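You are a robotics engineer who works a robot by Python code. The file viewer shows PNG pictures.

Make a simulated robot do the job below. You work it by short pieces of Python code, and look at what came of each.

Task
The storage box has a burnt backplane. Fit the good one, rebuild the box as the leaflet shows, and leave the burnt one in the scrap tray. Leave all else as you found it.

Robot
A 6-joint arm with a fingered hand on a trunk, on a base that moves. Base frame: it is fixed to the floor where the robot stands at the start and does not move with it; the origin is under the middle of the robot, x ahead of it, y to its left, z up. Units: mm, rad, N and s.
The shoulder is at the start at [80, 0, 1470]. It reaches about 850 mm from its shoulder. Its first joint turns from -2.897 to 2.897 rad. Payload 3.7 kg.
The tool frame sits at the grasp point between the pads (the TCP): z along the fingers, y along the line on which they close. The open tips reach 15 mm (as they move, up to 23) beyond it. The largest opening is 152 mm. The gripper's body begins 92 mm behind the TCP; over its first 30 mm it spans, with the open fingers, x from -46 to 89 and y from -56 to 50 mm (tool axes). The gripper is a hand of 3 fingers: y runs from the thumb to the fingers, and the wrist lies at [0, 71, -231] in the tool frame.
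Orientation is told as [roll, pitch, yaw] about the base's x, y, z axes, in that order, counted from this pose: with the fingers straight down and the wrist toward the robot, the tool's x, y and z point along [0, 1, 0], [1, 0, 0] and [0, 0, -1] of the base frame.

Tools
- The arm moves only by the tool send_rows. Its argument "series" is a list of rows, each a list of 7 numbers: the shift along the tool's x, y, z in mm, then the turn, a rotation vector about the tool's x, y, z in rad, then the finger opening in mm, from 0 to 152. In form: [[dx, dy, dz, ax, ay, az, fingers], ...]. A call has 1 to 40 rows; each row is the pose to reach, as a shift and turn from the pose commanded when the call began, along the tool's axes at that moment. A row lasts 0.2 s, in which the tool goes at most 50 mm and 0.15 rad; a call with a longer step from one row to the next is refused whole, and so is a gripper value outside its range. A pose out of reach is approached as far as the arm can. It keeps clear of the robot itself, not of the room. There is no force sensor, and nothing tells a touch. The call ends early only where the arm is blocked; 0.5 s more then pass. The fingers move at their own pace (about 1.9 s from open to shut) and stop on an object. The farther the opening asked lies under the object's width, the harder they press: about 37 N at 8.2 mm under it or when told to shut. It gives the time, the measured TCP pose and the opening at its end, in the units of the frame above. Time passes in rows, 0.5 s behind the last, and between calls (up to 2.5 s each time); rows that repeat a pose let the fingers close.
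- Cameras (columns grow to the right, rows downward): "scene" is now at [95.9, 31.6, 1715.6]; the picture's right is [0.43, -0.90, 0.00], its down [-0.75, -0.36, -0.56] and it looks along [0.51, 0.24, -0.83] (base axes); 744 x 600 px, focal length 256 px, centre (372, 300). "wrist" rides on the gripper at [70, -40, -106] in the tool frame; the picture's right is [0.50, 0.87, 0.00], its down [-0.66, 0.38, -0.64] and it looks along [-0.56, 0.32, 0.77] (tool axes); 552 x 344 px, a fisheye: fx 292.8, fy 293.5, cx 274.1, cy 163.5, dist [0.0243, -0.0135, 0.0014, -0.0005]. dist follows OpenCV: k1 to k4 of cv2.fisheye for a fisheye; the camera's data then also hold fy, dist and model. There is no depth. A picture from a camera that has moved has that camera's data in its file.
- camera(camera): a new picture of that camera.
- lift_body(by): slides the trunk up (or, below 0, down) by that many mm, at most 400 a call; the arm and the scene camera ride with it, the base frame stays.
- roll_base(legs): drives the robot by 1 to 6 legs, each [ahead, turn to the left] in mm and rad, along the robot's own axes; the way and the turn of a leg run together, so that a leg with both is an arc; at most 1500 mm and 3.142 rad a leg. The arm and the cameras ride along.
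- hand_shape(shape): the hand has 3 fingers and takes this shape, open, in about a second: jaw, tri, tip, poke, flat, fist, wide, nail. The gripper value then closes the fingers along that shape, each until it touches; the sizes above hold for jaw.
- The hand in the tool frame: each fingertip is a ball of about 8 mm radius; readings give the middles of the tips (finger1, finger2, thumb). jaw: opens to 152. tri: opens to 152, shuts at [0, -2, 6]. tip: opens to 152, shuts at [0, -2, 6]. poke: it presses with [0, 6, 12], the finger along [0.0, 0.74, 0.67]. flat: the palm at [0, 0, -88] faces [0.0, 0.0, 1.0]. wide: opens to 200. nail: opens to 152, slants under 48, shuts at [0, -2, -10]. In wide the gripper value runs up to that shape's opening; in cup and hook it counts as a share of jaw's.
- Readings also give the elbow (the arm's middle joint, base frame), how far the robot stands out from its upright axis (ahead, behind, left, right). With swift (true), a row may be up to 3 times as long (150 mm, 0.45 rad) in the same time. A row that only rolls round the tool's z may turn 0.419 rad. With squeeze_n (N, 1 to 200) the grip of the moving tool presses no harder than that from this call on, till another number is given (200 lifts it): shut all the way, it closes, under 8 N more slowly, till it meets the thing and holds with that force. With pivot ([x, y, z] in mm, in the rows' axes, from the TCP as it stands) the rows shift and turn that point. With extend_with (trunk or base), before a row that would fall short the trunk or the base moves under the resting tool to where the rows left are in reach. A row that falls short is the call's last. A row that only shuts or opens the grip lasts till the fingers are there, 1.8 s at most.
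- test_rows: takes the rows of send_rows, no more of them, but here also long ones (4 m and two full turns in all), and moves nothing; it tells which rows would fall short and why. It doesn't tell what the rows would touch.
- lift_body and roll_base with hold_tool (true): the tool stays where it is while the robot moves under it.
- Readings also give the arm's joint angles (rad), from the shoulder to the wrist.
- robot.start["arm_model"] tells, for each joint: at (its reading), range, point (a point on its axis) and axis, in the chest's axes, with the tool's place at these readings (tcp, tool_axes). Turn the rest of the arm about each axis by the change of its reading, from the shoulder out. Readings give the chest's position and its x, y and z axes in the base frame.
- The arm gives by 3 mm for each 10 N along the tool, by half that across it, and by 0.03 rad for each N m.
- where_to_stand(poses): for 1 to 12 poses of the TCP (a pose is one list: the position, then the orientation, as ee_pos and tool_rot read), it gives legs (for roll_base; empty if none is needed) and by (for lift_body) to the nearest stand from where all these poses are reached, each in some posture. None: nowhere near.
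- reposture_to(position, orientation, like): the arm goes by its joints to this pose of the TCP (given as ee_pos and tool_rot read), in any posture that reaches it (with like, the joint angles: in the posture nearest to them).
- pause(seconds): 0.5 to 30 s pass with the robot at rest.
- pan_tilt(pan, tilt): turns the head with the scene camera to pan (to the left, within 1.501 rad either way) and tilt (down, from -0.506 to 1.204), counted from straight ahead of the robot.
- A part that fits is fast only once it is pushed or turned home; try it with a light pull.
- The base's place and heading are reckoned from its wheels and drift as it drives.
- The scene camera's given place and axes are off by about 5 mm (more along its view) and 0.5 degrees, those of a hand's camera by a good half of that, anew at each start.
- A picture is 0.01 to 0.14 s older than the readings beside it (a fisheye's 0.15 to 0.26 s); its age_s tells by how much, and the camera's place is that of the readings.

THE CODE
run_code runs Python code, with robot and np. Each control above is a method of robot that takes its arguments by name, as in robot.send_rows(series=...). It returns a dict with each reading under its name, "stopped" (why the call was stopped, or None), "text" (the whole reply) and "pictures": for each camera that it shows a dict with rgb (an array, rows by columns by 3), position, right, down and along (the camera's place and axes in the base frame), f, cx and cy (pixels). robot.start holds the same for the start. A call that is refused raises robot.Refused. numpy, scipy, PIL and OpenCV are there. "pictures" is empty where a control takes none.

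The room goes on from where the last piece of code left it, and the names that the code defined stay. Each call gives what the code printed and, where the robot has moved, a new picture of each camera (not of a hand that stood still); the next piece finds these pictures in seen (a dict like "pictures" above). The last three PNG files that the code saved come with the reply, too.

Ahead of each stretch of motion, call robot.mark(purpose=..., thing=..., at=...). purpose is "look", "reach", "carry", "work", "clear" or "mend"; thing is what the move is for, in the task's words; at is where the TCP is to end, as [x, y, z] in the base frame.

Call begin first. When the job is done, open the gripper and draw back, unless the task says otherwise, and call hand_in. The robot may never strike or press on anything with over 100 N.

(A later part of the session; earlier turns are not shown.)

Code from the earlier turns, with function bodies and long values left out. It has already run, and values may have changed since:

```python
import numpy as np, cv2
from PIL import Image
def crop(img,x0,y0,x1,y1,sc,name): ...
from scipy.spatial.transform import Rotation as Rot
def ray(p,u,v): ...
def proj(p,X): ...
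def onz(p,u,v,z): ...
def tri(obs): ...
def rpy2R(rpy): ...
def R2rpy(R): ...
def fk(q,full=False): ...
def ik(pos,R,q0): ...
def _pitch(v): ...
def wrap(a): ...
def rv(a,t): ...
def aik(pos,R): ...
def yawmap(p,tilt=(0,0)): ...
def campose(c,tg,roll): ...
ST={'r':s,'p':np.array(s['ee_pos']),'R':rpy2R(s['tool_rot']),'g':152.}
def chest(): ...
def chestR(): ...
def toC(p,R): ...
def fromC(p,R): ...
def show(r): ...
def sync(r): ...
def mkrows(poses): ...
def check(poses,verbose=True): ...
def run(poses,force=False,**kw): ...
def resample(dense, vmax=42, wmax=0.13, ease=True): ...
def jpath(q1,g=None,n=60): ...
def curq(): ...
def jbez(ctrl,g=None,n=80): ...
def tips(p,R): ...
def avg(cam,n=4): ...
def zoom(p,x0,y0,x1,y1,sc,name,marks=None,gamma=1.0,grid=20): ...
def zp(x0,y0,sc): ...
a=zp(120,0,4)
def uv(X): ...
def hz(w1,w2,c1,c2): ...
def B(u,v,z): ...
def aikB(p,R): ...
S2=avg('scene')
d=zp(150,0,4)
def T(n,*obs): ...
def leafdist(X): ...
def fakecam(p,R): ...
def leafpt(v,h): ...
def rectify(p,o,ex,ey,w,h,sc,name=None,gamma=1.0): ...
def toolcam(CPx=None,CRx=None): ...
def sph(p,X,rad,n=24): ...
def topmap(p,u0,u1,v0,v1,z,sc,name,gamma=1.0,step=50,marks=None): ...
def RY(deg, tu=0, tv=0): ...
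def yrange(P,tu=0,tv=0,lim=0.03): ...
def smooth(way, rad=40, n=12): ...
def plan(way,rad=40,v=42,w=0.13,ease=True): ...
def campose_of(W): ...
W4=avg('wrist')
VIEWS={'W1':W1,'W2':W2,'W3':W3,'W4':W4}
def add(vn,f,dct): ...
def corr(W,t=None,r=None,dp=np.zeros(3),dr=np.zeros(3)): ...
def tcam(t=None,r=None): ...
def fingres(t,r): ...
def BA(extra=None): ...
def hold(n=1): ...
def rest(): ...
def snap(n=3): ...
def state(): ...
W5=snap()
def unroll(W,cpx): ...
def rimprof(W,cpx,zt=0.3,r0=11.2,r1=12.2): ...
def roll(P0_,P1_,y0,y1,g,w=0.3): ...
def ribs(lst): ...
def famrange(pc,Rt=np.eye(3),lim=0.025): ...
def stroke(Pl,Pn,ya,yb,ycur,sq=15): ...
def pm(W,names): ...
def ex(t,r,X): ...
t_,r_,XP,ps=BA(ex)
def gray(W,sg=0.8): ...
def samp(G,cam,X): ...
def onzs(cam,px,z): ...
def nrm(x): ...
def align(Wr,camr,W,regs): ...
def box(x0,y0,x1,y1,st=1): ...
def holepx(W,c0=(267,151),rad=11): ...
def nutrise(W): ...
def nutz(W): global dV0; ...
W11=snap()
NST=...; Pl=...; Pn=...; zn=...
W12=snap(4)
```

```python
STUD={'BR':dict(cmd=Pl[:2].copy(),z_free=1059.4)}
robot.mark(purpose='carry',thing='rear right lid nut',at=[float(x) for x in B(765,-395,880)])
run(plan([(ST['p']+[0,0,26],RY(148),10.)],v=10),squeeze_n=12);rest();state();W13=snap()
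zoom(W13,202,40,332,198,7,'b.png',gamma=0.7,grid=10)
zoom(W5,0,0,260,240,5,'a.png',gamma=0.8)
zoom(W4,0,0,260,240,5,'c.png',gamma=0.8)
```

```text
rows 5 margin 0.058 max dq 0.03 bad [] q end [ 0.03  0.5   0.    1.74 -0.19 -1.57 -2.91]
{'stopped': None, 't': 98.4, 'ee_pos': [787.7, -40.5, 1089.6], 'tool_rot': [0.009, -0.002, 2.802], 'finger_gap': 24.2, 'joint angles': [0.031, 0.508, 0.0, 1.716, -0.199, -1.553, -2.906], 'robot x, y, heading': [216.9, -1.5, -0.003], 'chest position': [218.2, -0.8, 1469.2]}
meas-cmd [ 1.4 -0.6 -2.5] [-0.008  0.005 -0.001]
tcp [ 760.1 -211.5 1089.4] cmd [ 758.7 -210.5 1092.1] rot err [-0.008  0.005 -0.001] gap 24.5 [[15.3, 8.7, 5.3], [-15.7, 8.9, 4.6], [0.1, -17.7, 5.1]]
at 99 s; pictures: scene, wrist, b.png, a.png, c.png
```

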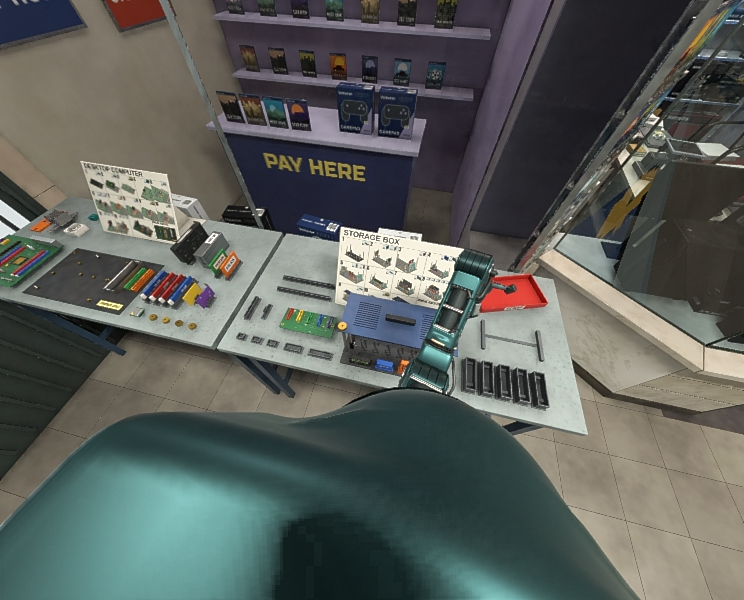

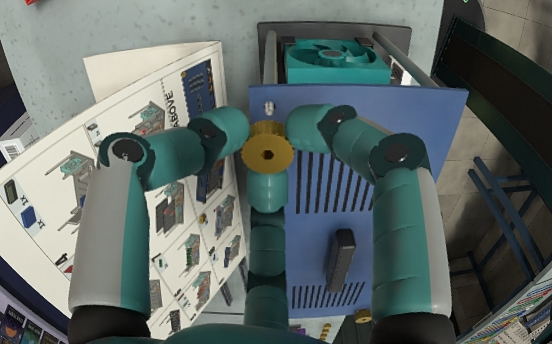

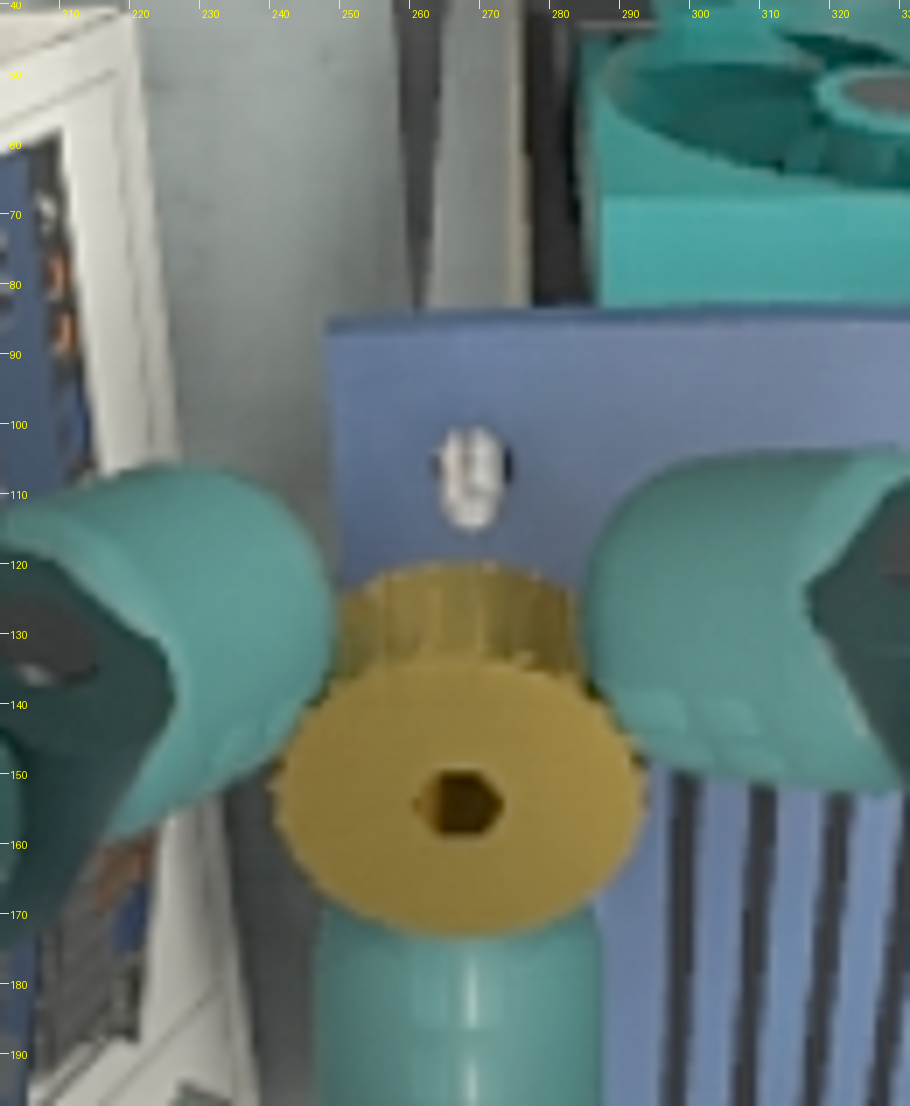

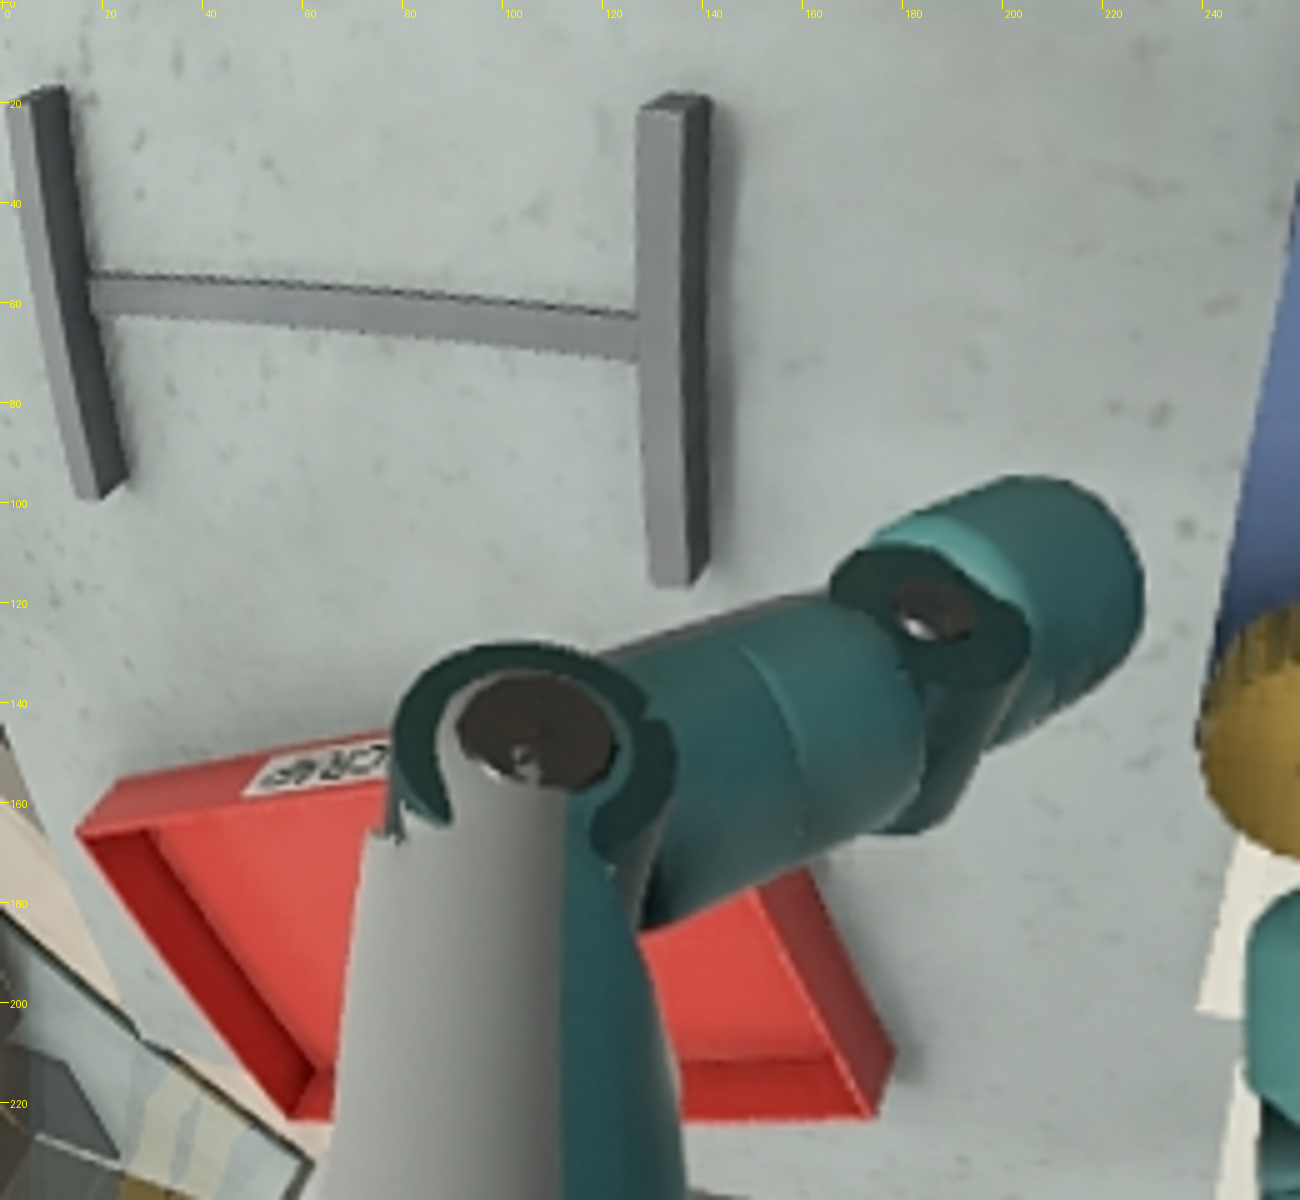

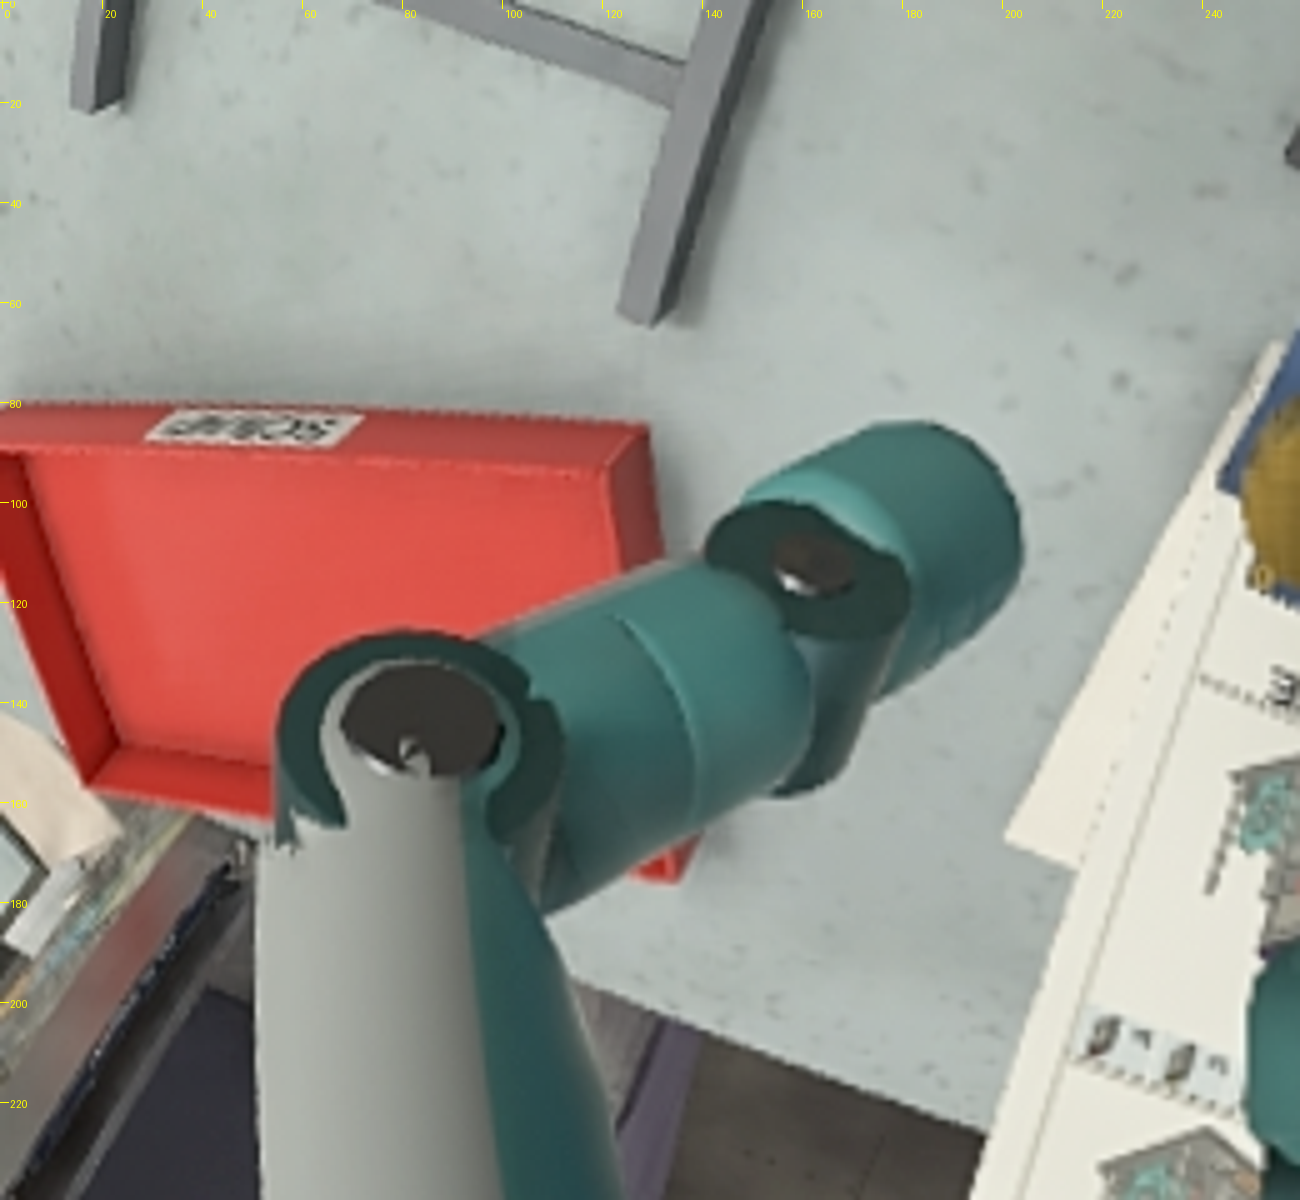

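```python
CV={v:corr(VIEWS[v],dp=ps[v][0],dr=ps[v][1]) for v in VIEWS}
g5=zp(0,0,5)
T('Hleft far top L',(CV['W5'],*g5(652,586)),(CV['W4'],*g5(617,315)),(CV['W2'],*d(547,148)))
T('Hleft far top R',(CV['W5'],*g5(691,587)),(CV['W4'],*g5(654,327)),(CV['W2'],*d(556,163)))
T('Hright far top R',(CV['W5'],*g5(102,498)),(CV['W4'],*g5(92,113)))
T('Hleft near top L',(CV['W5'],*g5(638,110)),(CV['W1'],*a(497,192)))
T('tray BL top',(CV['W5'],*g5(877,1117)),(CV['W4'],*g5(679,882)),(CV['W2'],*d(364,450)),(CV['W1'],*a(292,543)))
T('tray BL bot',(CV['W5'],*g5(896,1053)),(CV['W2'],*d(405,450)))
T('tray FL bot',(CV['W4'],*g5(649,424)),(CV['W2'],*d(526,216)))
T('tray FL top',(CV['W4'],*g5(607,473)),(CV['W2'],*d(487,207)))
T('tray BR top',(CV['W5'],*g5(289,1117)),(CV['W4'],*g5(84,783)),(CV['W2'],*d(163,196)),(CV['W1'],*a(155,322)))
T('tray FR top',(CV['W5'],*g5(76,830)),(CV['W1'],*a(199,160)))
T('speck',(CV['W5'],*g5(1186,527)),(CV['W4'],*g5(1121,381)))
for z in (860,866):
    print(z,[uv(onz(CV['W5'],*g5(*x),z)) for x in ((712,97),(710,560),(64,86),(130,478))])
```

```text
Hleft far top L [ 938.2 -165.5  871.2] [ 879.5 -366.2  871.2] [0.5, 0.1, 0.3]
Hleft far top R [ 932.9 -154.4  874.3] [ 876.7 -354.3  874.3] [0.1, 0.1, 0.0]
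Hright far top R [ 979.9 -354.   868.7] [ 879.  -559.3  868.7] [0.1, 0.1]
Hleft near top L [ 815.7 -184.4  886.9] [ 755.8 -358.   886.9] [0.6, 0.3]
tray BL top [1091.3  -68.6  891. ] [1050.  -305.1  891. ] [0.6, 0.6, 0.6, 0.9]
tray BL bot [1097.3  -67.7  859.4] [1056.  -305.5  859.4] [0.0, 0.0]
tray FL bot [ 967.3 -144.7  863.5] [ 912.4 -352.3  863.5] [0.1, 0.1]
tray FL top [ 963.7 -144.   894.8] [ 909.  -350.8  894.8] [0.8, 0.6]
tray BR top [1243.3 -299.8  882.4] [1147.9 -563.9  882.4] [0.3, 0.3, 0.2, 0.2]
tray FR top [1108.  -371.6  888.5] [1000.2 -604.4  888.5] [0.3, 0.2]
speck [878.6 -44.6 858.2] [ 847.7 -235.2  858.2] [0.2, 0.2]
860 [array([ 759. , -353.6,  860. ]), array([ 877.4, -354.9,  860. ]), array([ 757.6, -554.2,  860. ]), array([ 876.6, -553.8,  860. ])]
866 [array([ 757.3, -351. ,  866. ]), array([ 873.4, -352.3,  866. ]), array([ 756. , -547.6,  866. ]), array([ 872.6, -547.3,  866. ])]
at 99 s; pictures: none, as the robot has not moved
```

```python
def fingerpt(u,v,ang,off):
    # point on the side face of the finger that lies at angle ang (tool frame), off mm from its middle plane toward the camera
    c_=tcam();d_=ray(c_,u,v);e=np.array([np.cos(ang),np.sin(ang),0]);n=np.array([-e[1],e[0],0]);n*=np.sign(n@c_['position'])
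    t=(off-n@c_['position'])/(n@d_);X=c_['position']+t*d_;return round(X@e,1),round(X[2],1),round(t,1)
f1=np.radians(30);ft=np.radians(-90)
for nm,pts in (('152',[(446,80),(463,146),(85,82),(67,146)]),('64',[(375,102),(433,146),(164,113),(84,146)]),('42',[(357,110),(417,149),(186,122),(107,146)]),('20',[(333,118),(392,152),(209,131),(130,152)])):
    print(nm,fingerpt(*pts[0],f1,10),fingerpt(*pts[1],f1,11),fingerpt(*pts[2],ft,10),fingerpt(*pts[3],ft,11))
print('base',fingerpt(420,335,f1,12),fingerpt(110,335,ft,12))
S4=avg('scene')
topmap(S2,530,900,-700,-200,860,2.5,'a.png');
for z in (905,910): print(z,[uv(onz(CV['W1'],*a(*x),z)) for x in ((580,175),(603,222),(757,70),(730,20))])
print([uv(onz(CV['W1'],*a(*x),860)) for x in ((648,240),(808,90))])
```

```text
152 (np.float64(80.7), np.float64(-16.7), np.float64(112.9)) (np.float64(69.2), np.float64(-49.7), np.float64(84.9)) (np.float64(81.4), np.float64(-17.3), np.float64(117.2)) (np.float64(69.0), np.float64(-49.4), np.float64(90.0))
64 (np.float64(53.2), np.float64(-11.1), np.float64(112.2)) (np.float64(61.9), np.float64(-45.0), np.float64(86.3)) (np.float64(48.5), np.float64(-15.0), np.float64(111.4)) (np.float64(64.7), np.float64(-46.7), np.float64(90.4))
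42 (np.float64(45.8), np.float64(-11.0), np.float64(112.0)) (np.float64(57.3), np.float64(-43.6), np.float64(86.6)) (np.float64(39.5), np.float64(-14.5), np.float64(111.4)) (np.float64(58.7), np.float64(-42.9), np.float64(91.4))
20 (np.float64(36.0), np.float64(-9.2), np.float64(113.9)) (np.float64(50.4), np.float64(-40.6), np.float64(88.1)) (np.float64(30.1), np.float64(-13.8), np.float64(112.3)) (np.float64(51.6), np.float64(-41.4), np.float64(91.2))
base (np.float64(42.8), np.float64(-91.7), np.float64(60.7)) (np.float64(39.4), np.float64(-92.2), np.float64(64.4))
905 [array([ 691. , -311.5,  905. ]), array([ 691.7, -284.5,  905. ]), array([ 589.2, -283.5,  905. ]), array([ 587.4, -310.4,  905. ])]
910 [array([ 687.3, -307.7,  910. ]), array([ 688. , -281.1,  910. ]), array([ 586.9, -280.2,  910. ]), array([ 585. , -306.6,  910. ])]
[array([ 706.1, -289. ,  860. ]), array([ 594.6, -288.1,  860. ])]
at 99 s; pictures: a.png
```

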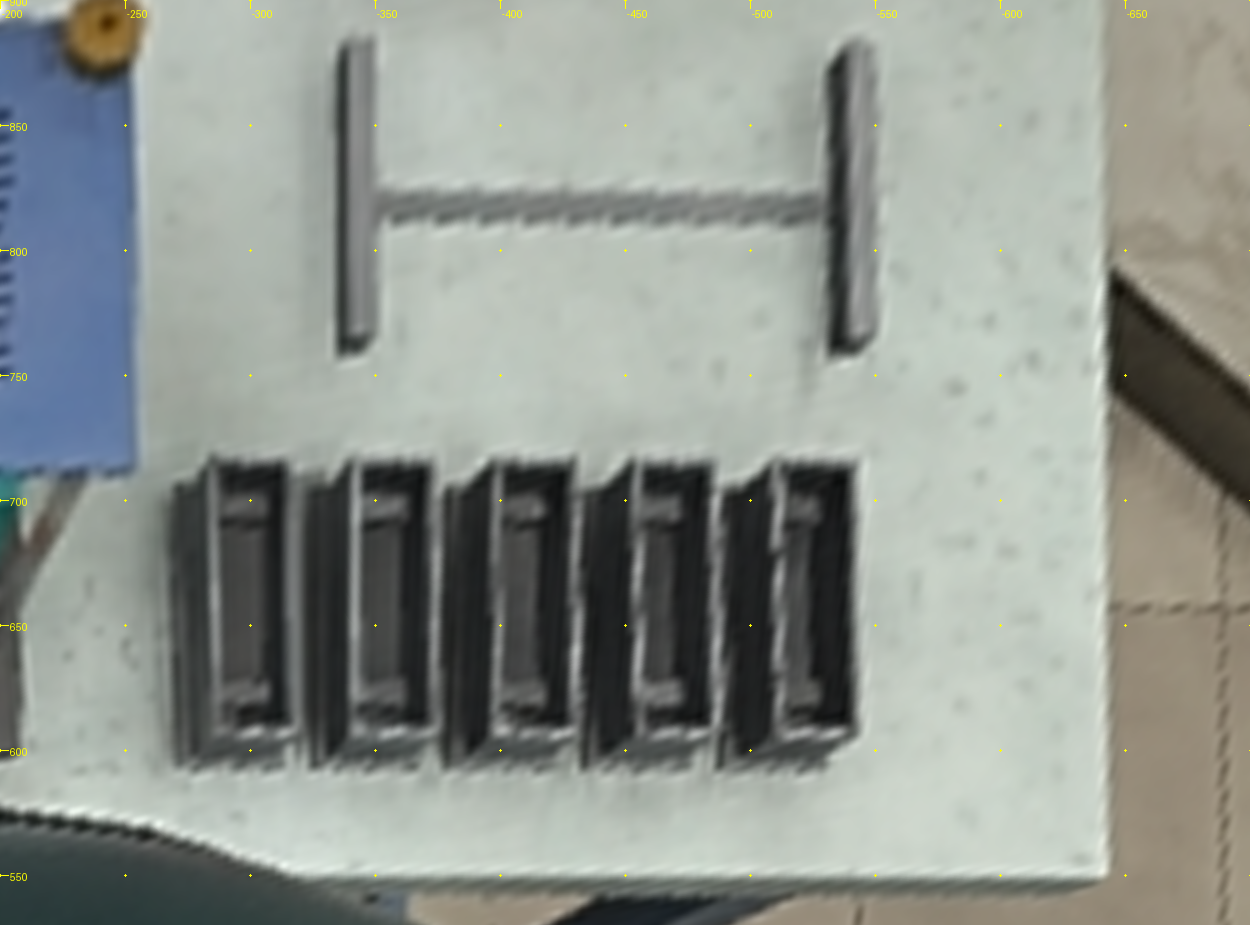

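```python
def lift(by,**kw):
    z0=ST['r']['chest position'][2]
    r=robot.lift_body(by=by,**kw);ST['r']=r
    if not kw.get('hold_tool'): ST['p']=ST['p']+[0,0,by]
    print('lift',r['stopped'],round(r['chest position'][2]-z0,1),r['trunk travel left (down, up)']);return r
NA=B(655,-600,0);NB=B(593,-600,0)
robot.mark(purpose='carry',thing='rear right lid nut',at=[float(x) for x in NA+[0,0,876]])
run(plan([(B(745,-300,1100),RY(130),10.),(NA+[0,0,1105],RY(98),10.)],rad=80,v=45))
lift(-200);rest();state();W14=snap()
```

```text
rows 12 margin 0.111 max dq 0.21 bad [] q end [ 0.7   1.1   0.    0.57 -0.37 -1.07 -2.55]
{'stopped': None, 't': 101.8, 'ee_pos': [771.2, -441.7, 1104.0], 'tool_rot': [0.003, 0.006, 1.932], 'finger_gap': 24.8, 'joint angles': [0.689, 1.11, 0.0, 0.536, -0.38, -1.045, -2.534], 'robot x, y, heading': [216.9, -1.5, -0.003], 'chest position': [218.0, -1.1, 1469.2]}
meas-cmd [ 1.   0.9 -1. ] [-0.007  0.001  0.002]
lift None -199.5 [-630.0, 210.0]
tcp [ 657.7 -600.   904.4] cmd [ 655. -600.  905.] rot err [-0.009 -0.     0.002] gap 25.0 [[15.3, 8.7, 5.3], [-15.7, 8.9, 4.6], [0.1, -17.7, 5.1]]
at 106 s; pictures: scene, wrist
```

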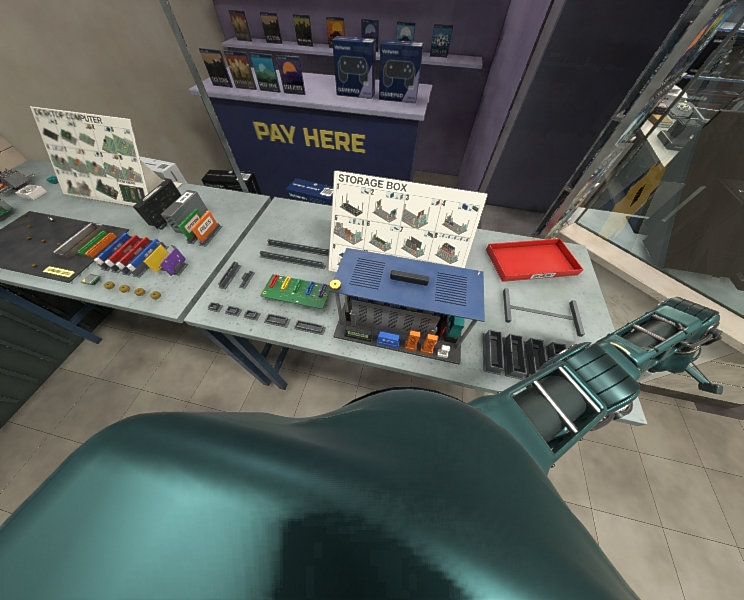

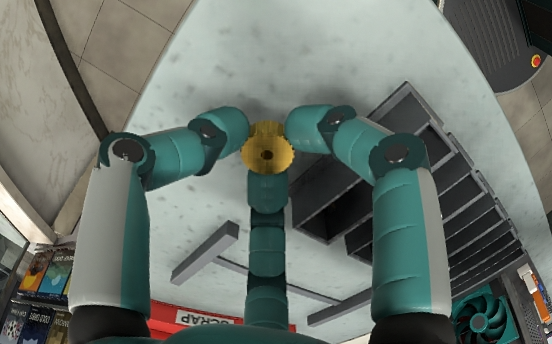

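```python
S5=avg('scene')
zoom(W14,160,60,552,344,3.8,'a.png',gamma=0.6)
zoom(S5,200,220,600,380,3.8,'b.png',gamma=0.8)
```

```text
at 106 s; pictures: a.png, b.png
```

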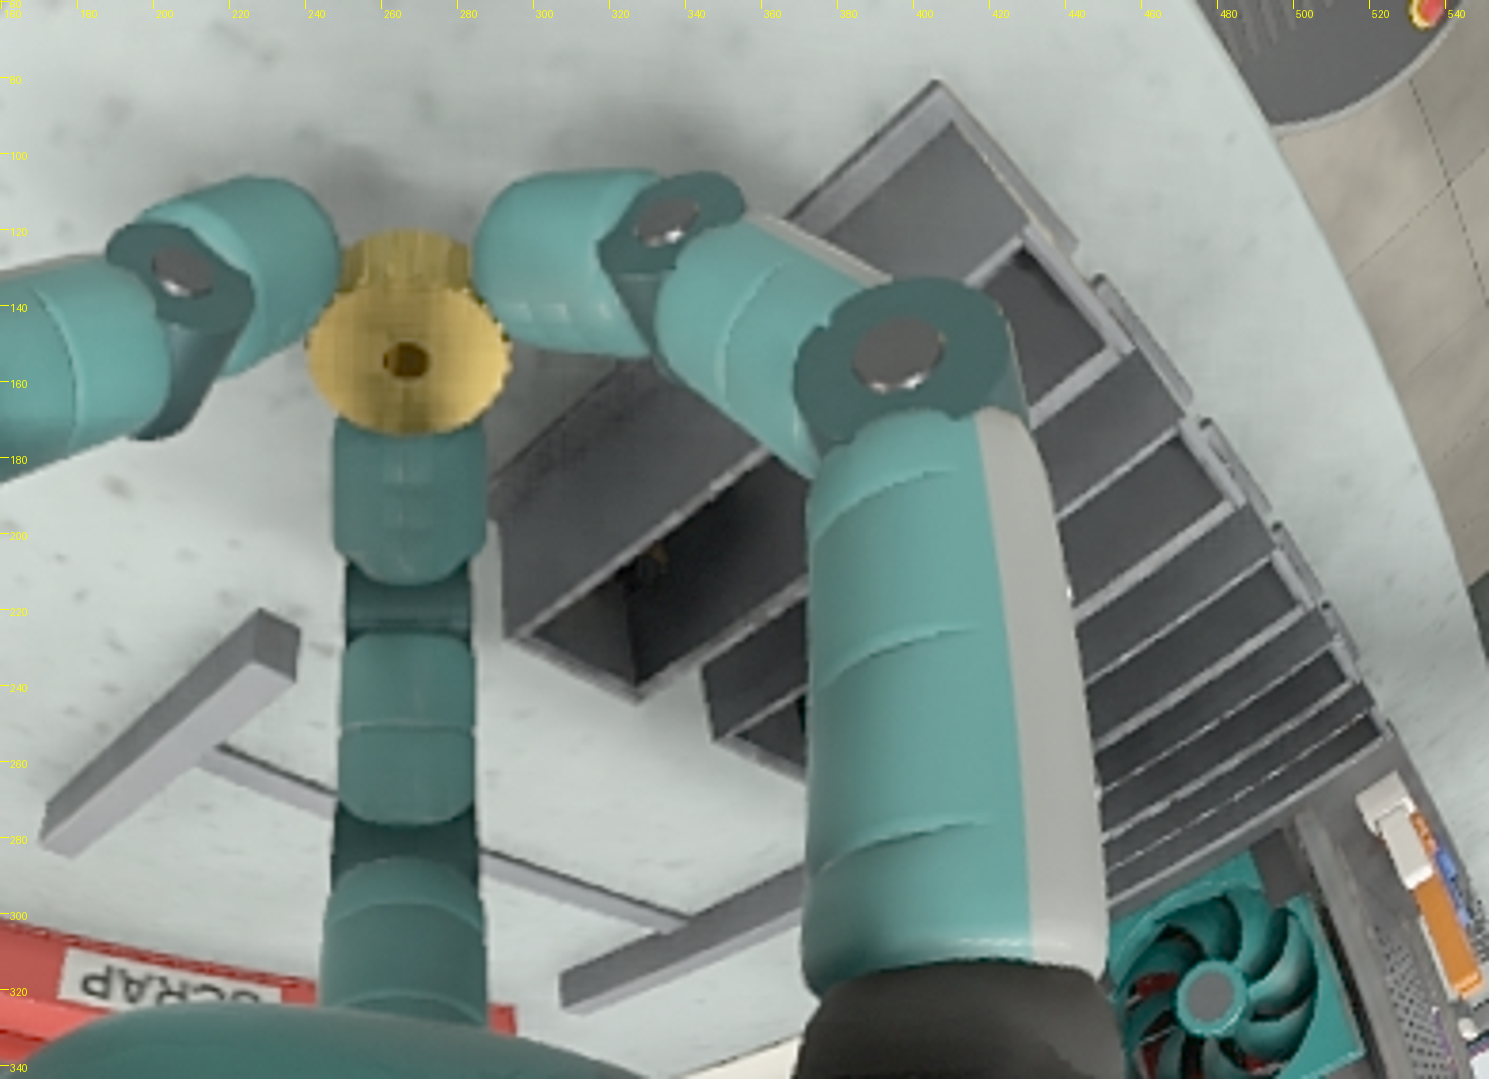

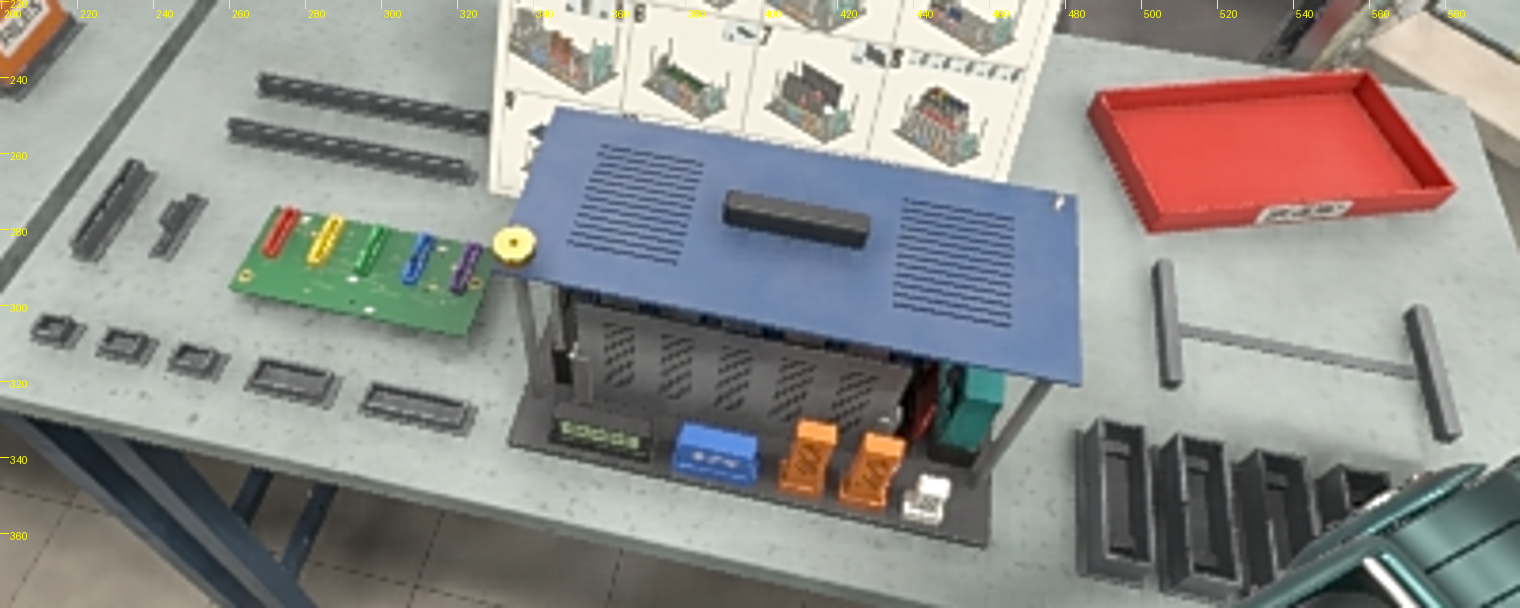

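```python
g14=zp(160,60,3.8);C14=corr(W14)
T('Hright near bottom L',(CV['W5'],*g5(64,86)),(C14,*g14(300,627)))
T('Hright near top L',(CV['W5'],*g5(30,96)),(C14,*g14(297,680)))
T('Hright far top L',(CV['W5'],*g5(102,498)),(C14,*g14(72,857)),(CV['W4'],*g5(92,113)))
T('Hleft far top R',(CV['W5'],*g5(652,586)),(C14,*g14(562,1006)),(CV['W4'],*g5(617,315)))
T('Hleft far top L',(CV['W5'],*g5(691,587)),(C14,*g14(581,1014)),(CV['W4'],*g5(654,327)))
for z in (862,):print([uv(onz(C14,*g14(*x),z)) for x in ((936,80),(1078,245),(1099,276),(1193,405))])
for z in (890,895,900):print(z,[uv(onz(C14,*g14(*x),z)) for x in ((1025,228),(505,636),(640,703),(1135,350),(713,740),(1185,418))])
print(uv(onz(C14,*g14(953,121),862)),uv(onz(C14,*g14(500,522),862)))
```

```text
Hright near bottom L [ 860.6 -376.3  859.1] [ 757.7 -555.   859.1] [0.1, 0.2]
Hright near top L [ 859.2 -376.2  873.3] [ 756.4 -554.7  873.3] [0.4, 0.5]
Hright far top L [ 976.7 -350.7  872.4] [ 876.7 -555.4  872.4] [0.2, 0.1, 0.2]
Hleft far top R [ 937.8 -165.3  871.5] [ 879.1 -366.   871.5] [0.6, 0.7, 0.1]
Hleft far top L [ 935.  -155.1  871.8] [ 878.6 -355.4  871.8] [0.2, 0.4, 0.3]
[array([ 591.6, -552.3,  862. ]), array([ 591.9, -507.8,  862. ]), array([ 592.4, -498.7,  862. ]), array([ 593.3, -451.7,  862. ])]
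890 [array([ 595.4, -543.4,  890. ]), array([ 702.6, -545.2,  890. ]), array([ 703. , -511.2,  890. ]), array([ 594.5, -509.5,  890. ]), array([ 703.7, -489.2,  890. ]), array([ 594.9, -487.7,  890. ])]
895 [array([ 595.1, -547.8,  895. ]), array([ 697.8, -549.5,  895. ]), array([ 698.2, -517. ,  895. ]), array([ 594.3, -515.4,  895. ]), array([ 698.9, -495.9,  895. ]), array([ 594.6, -494.4,  895. ])]
900 [array([ 594.9, -552.2,  900. ]), array([ 693. , -553.8,  900. ]), array([ 693.4, -522.7,  900. ]), array([ 594.1, -521.2,  900. ]), array([ 694. , -502.6,  900. ]), array([ 594.4, -501.2,  900. ])]
[ 594.  -544.8  862. ] [ 703.1 -544.6  862. ]
at 106 s; pictures: none, as the robot has not moved
```

```python
lift(-30.5);rest();state();W15=snap()
zoom(W15,202,80,332,198,7,'b.png',gamma=0.7,grid=10)
```

```text
lift None -27.3 [-600.0, 240.0]
tcp [ 657.2 -599.8  874. ] cmd [ 655.  -600.   874.5] rot err [-0.009 -0.     0.002] gap 25.3 [[15.3, 8.7, 5.3], [-15.7, 8.9, 4.6], [0.1, -17.7, 5.1]]
at 107 s; pictures: scene, wrist, b.png
```

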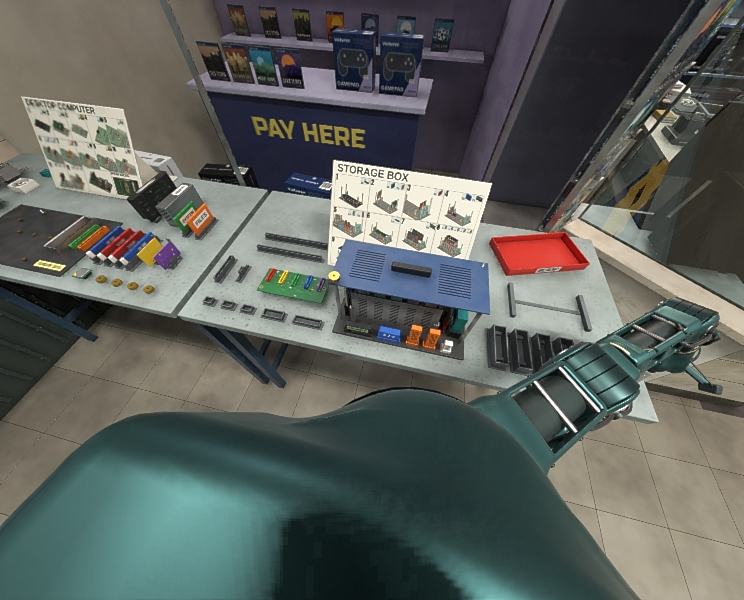

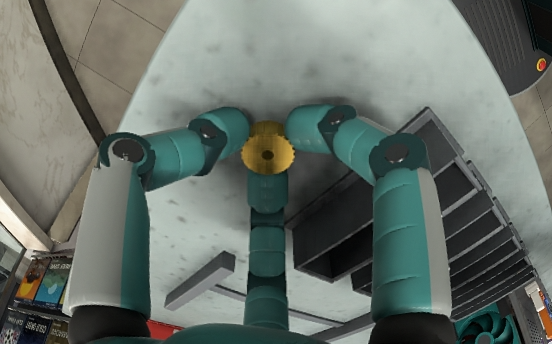

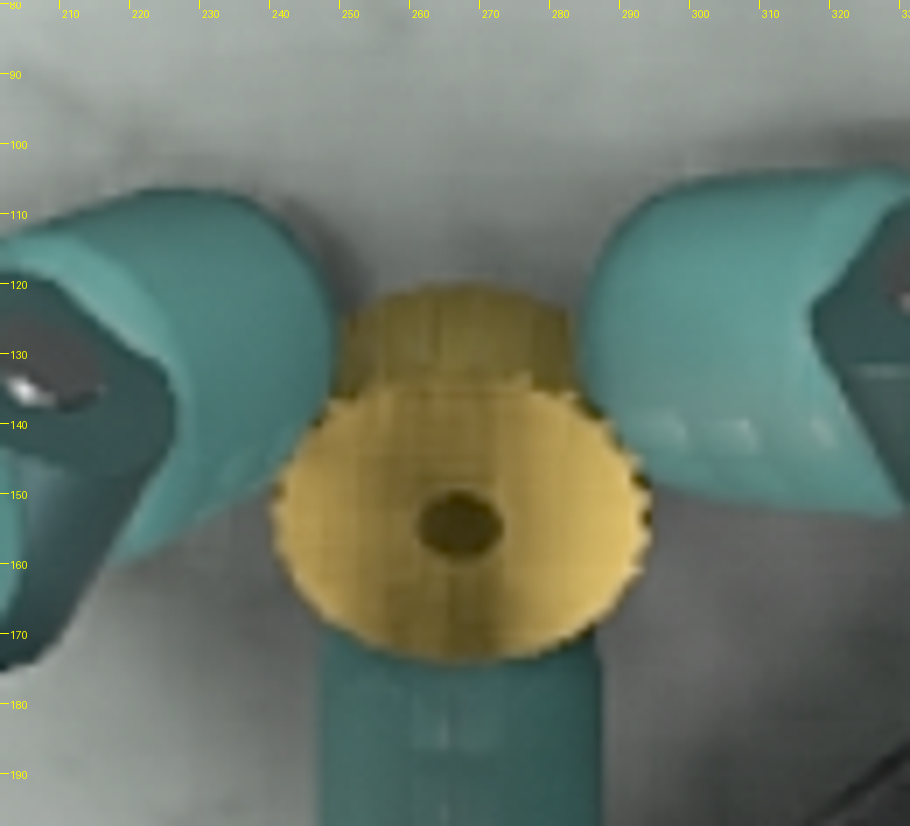

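```python
NUTS={'A':dict(cmd=(ST['p'].copy(),ST['R'].copy()),trunk=-230.5,meas=np.array(ST['r']['ee_pos']))}
robot.mark(purpose='clear',thing='rear right lid nut',at=[float(x) for x in NA+[0,0,1114]])
run([(ST['p'],ST['R'],40.)]*2)
lift(239.5)
W16=robot.camera(camera='wrist')['pictures']['wrist'];Image.fromarray(W16['rgb']).save('a.png')
nFL=XP['nutFL'].copy()
for z in (1060,1080,1095): print(z,yrange(np.r_[nFL[:2],z]))
poses=plan([(B(690,-300,1122),RY(125),44.),(B(665,-40,1110),RY(150),44.),(np.r_[nFL[:2],1092],RY(160),44.)],rad=120,v=48)
check(poses);print([uv(p[0]) for p in poses[::2]])
```

```text
rows 2 margin 0.468 max dq 0.01 bad [] q end [ 0.69  1.11  0.    0.52 -0.38 -1.04 -2.53]
{'stopped': None, 't': 109.1, 'ee_pos': [772.2, -441.8, 874.0], 'tool_rot': [0.003, 0.008, 1.932], 'finger_gap': 37.2, 'joint angles': [0.689, 1.11, 0.0, 0.527, -0.384, -1.035, -2.531], 'robot x, y, heading': [216.9, -1.5, -0.003], 'chest position': [216.3, -0.9, 1242.4]}
meas-cmd [ 2.   0.8 -0.5] [-0.009 -0.     0.002]
lift None 236.1 [-839.0, 1.0]
1060 [[132, 196], [218, 280]]
1080 [[138, 194], [218, 274]]
1095 [[144, 194], [220, 270]]
rows 17 margin 0.145 max dq 0.28 bad [] q end [-0.83  0.31  0.    2.03 -0.58 -1.85 -2.49]
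[array([ 656.9, -583.6, 1114.4]), array([ 666.5, -501.6, 1116.6]), array([ 677.3, -407.8, 1119.1]), array([ 683.4, -313.7, 1119.9]), array([ 681.5, -219.4, 1118. ]), array([ 673.1, -125.5, 1113.8]), array([ 662.4,  -31.9, 1107.2]), array([ 649.7,   61.2, 1098. ]), array([ 642.1,  112.2, 1092. ])]
at 113 s; pictures: scene, wrist, a.png
```

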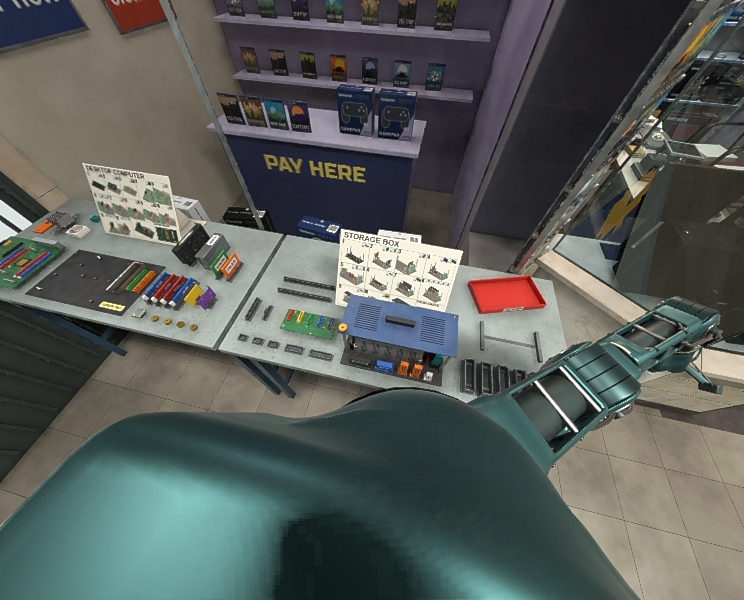

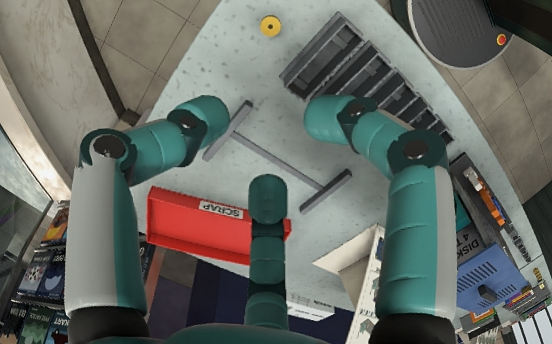

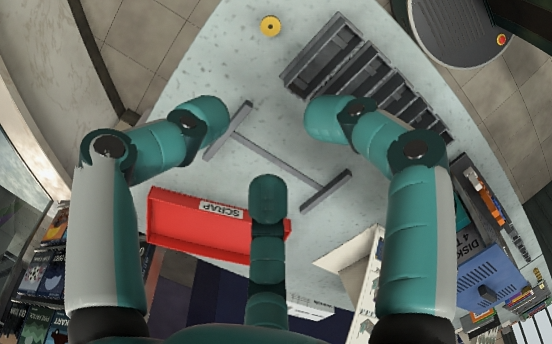

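```python
robot.mark(purpose='reach',thing='front left lid nut',at=[float(x) for x in nFL+[0,0,2]])
run(poses);rest();state();W17=snap()
zoom(W17,120,0,440,250,4,'a.png',gamma=0.8,marks=proj(corr(W17),nFL))
```

```text
rows 17 margin 0.145 max dq 0.28 bad [] q end [-0.83  0.31  0.    2.03 -0.58 -1.85 -2.49]
{'stopped': None, 't': 116.4, 'ee_pos': [604.9, 249.7, 1088.2], 'tool_rot': [0.005, -0.001, 3.01], 'finger_gap': 43.3, 'joint angles': [-0.834, 0.314, 0.0, 2.012, -0.578, -1.834, -2.478], 'robot x, y, heading': [216.9, -1.5, -0.003], 'chest position': [215.6, 0.1, 1478.5]}
meas-cmd [ 2.8  0.1 -3.8] [-0.005  0.002 -0.003]
tcp [ 644.9  111.7 1088.4] cmd [ 642.1  112.2 1092. ] rot err [-0.006  0.002 -0.003] gap 43.3 [[26.2, 15.3, 6.5], [-26.1, 14.8, 5.6], [-0.4, -29.7, 6.0]]
at 117 s; pictures: scene, wrist, a.png
```

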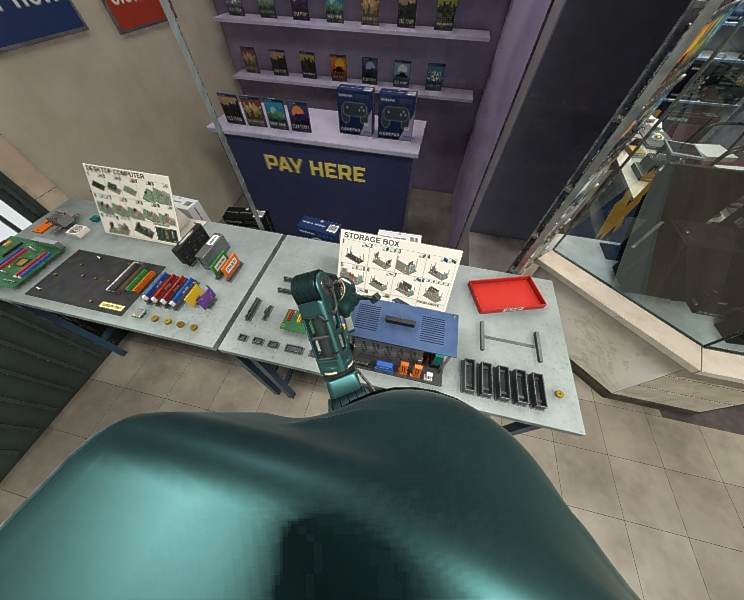

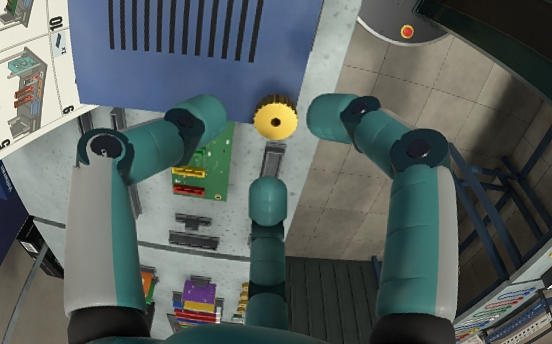

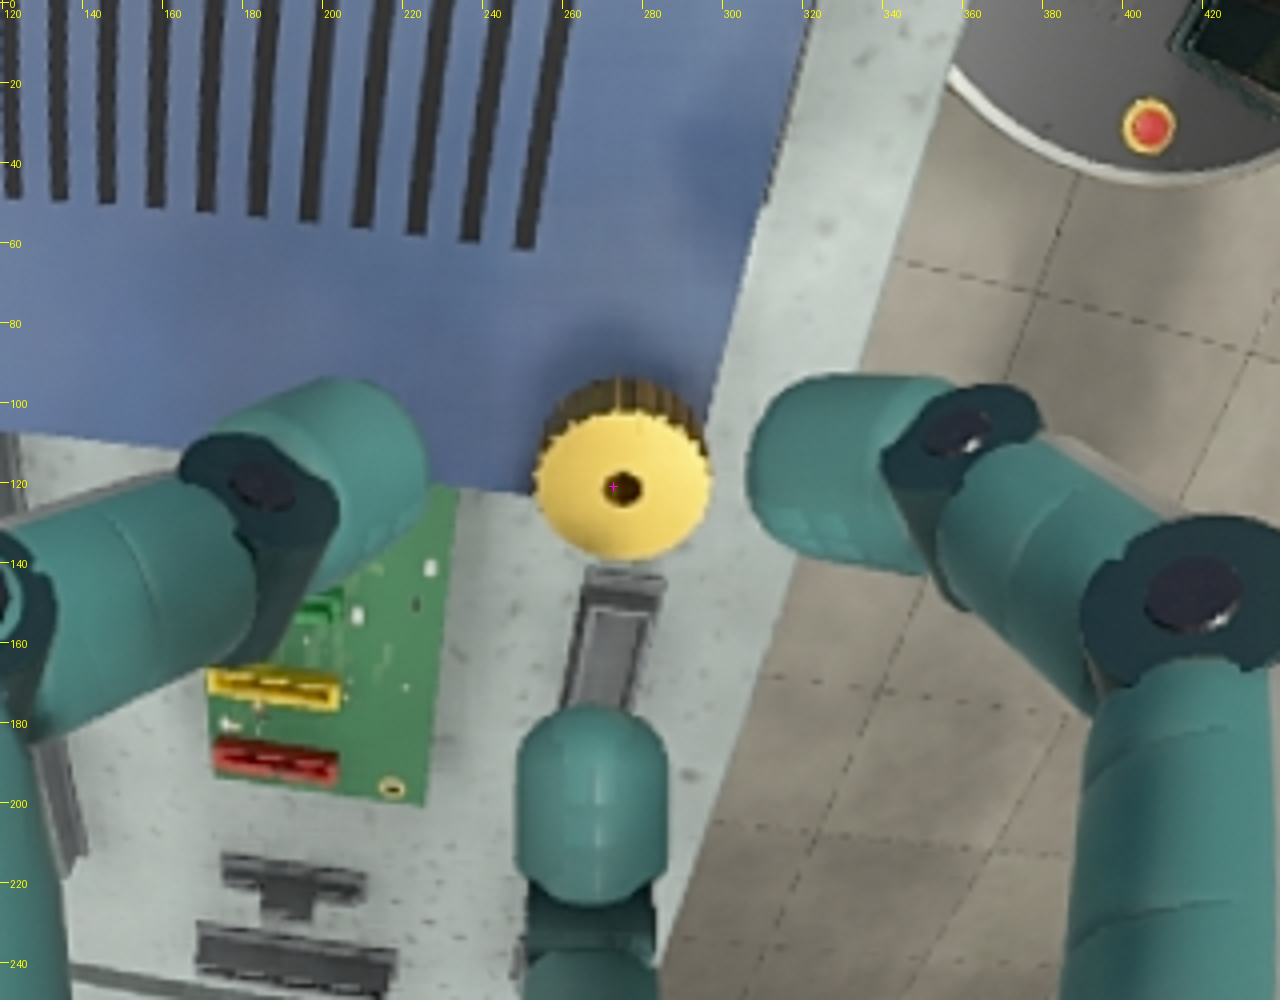

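```python
Rfix=Rot.from_rotvec([-0.006,0.001,0.001]).as_matrix();pfix=ST['p'].copy();tfix=np.array([2.0,0.2,-3.9])
def fixp(p): return pfix+tfix+Rfix@(p-pfix)
ST['p']=fixp(ST['p']);ST['R']=Rfix@ST['R']
STUD['BR']['cmd']=fixp(np.r_[STUD['BR']['cmd'],1062])[:2];NUTS['A']['cmd']=(fixp(NUTS['A']['cmd'][0]),Rfix@NUTS['A']['cmd'][1])
print(uv(np.r_[STUD['BR']['cmd'],0]),uv(NUTS['A']['cmd'][0]))
nFL=onz(corr(W17),*holepx(W17,(275,121),8),1056.2);print(uv(nFL))
Pl=np.r_[nFL[:2],1057.5]
print(yrange(Pl,lim=0.02))
run(plan([(Pl+[0,0,14],RY(142),40.),(Pl,RY(133),38.)],rad=8,v=12))
robot.mark(purpose='work',thing='front left lid nut',at=[float(x) for x in Pl])
run([(Pl,RY(133),10.)],squeeze_n=18);rest();state();W18=snap()
zoom(W18,202,88,332,198,7,'b.png',gamma=0.7,grid=10)
```

```text
[ 760.9 -210.8    0. ] [ 657.2 -601.4  874.6]
[ 640.7  112.3 1056.2]
[[132, 196], [218, 282]]
rows 6 margin 0.042 max dq 0.1 bad [] q end [-0.87  0.33  0.    1.85 -0.76 -1.96 -2.06]
{'stopped': None, 't': 118.5, 'ee_pos': [600.7, 250.1, 1057.7], 'tool_rot': [0.002, 0.002, 2.541], 'finger_gap': 37.5, 'joint angles': [-0.871, 0.337, 0.0, 1.838, -0.763, -1.962, -2.054], 'robot x, y, heading': [216.9, -1.5, -0.003], 'chest position': [218.0, 0.5, 1478.9]}
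meas-cmd [-0.1  0.7  0.2] [-0.003 -0.001 -0.   ]
rows 1 margin 0.042 max dq 0.01 bad [] q end [-0.87  0.33  0.    1.85 -0.76 -1.96 -2.06]
{'stopped': None, 't': 119.9, 'ee_pos': [600.4, 250.6, 1056.7], 'tool_rot': [0.004, -0.002, 2.545], 'finger_gap': 23.2, 'joint angles': [-0.871, 0.335, 0.0, 1.834, -0.761, -1.962, -2.054], 'robot x, y, heading': [216.9, -1.4, -0.003], 'chest position': [218.0, 0.8, 1478.9]}
meas-cmd [-0.4  1.2 -0.8] [-0.002  0.004  0.004]
tcp [ 640.7  113.5 1056.7] cmd [ 640.7  112.3 1057.5] rot err [-0.002  0.004  0.004] gap 23.2 [[14.5, 9.1, 4.0], [-14.8, 8.9, 5.3], [1.0, -16.9, 3.8]]
at 120 s; pictures: scene, wrist, b.png
```

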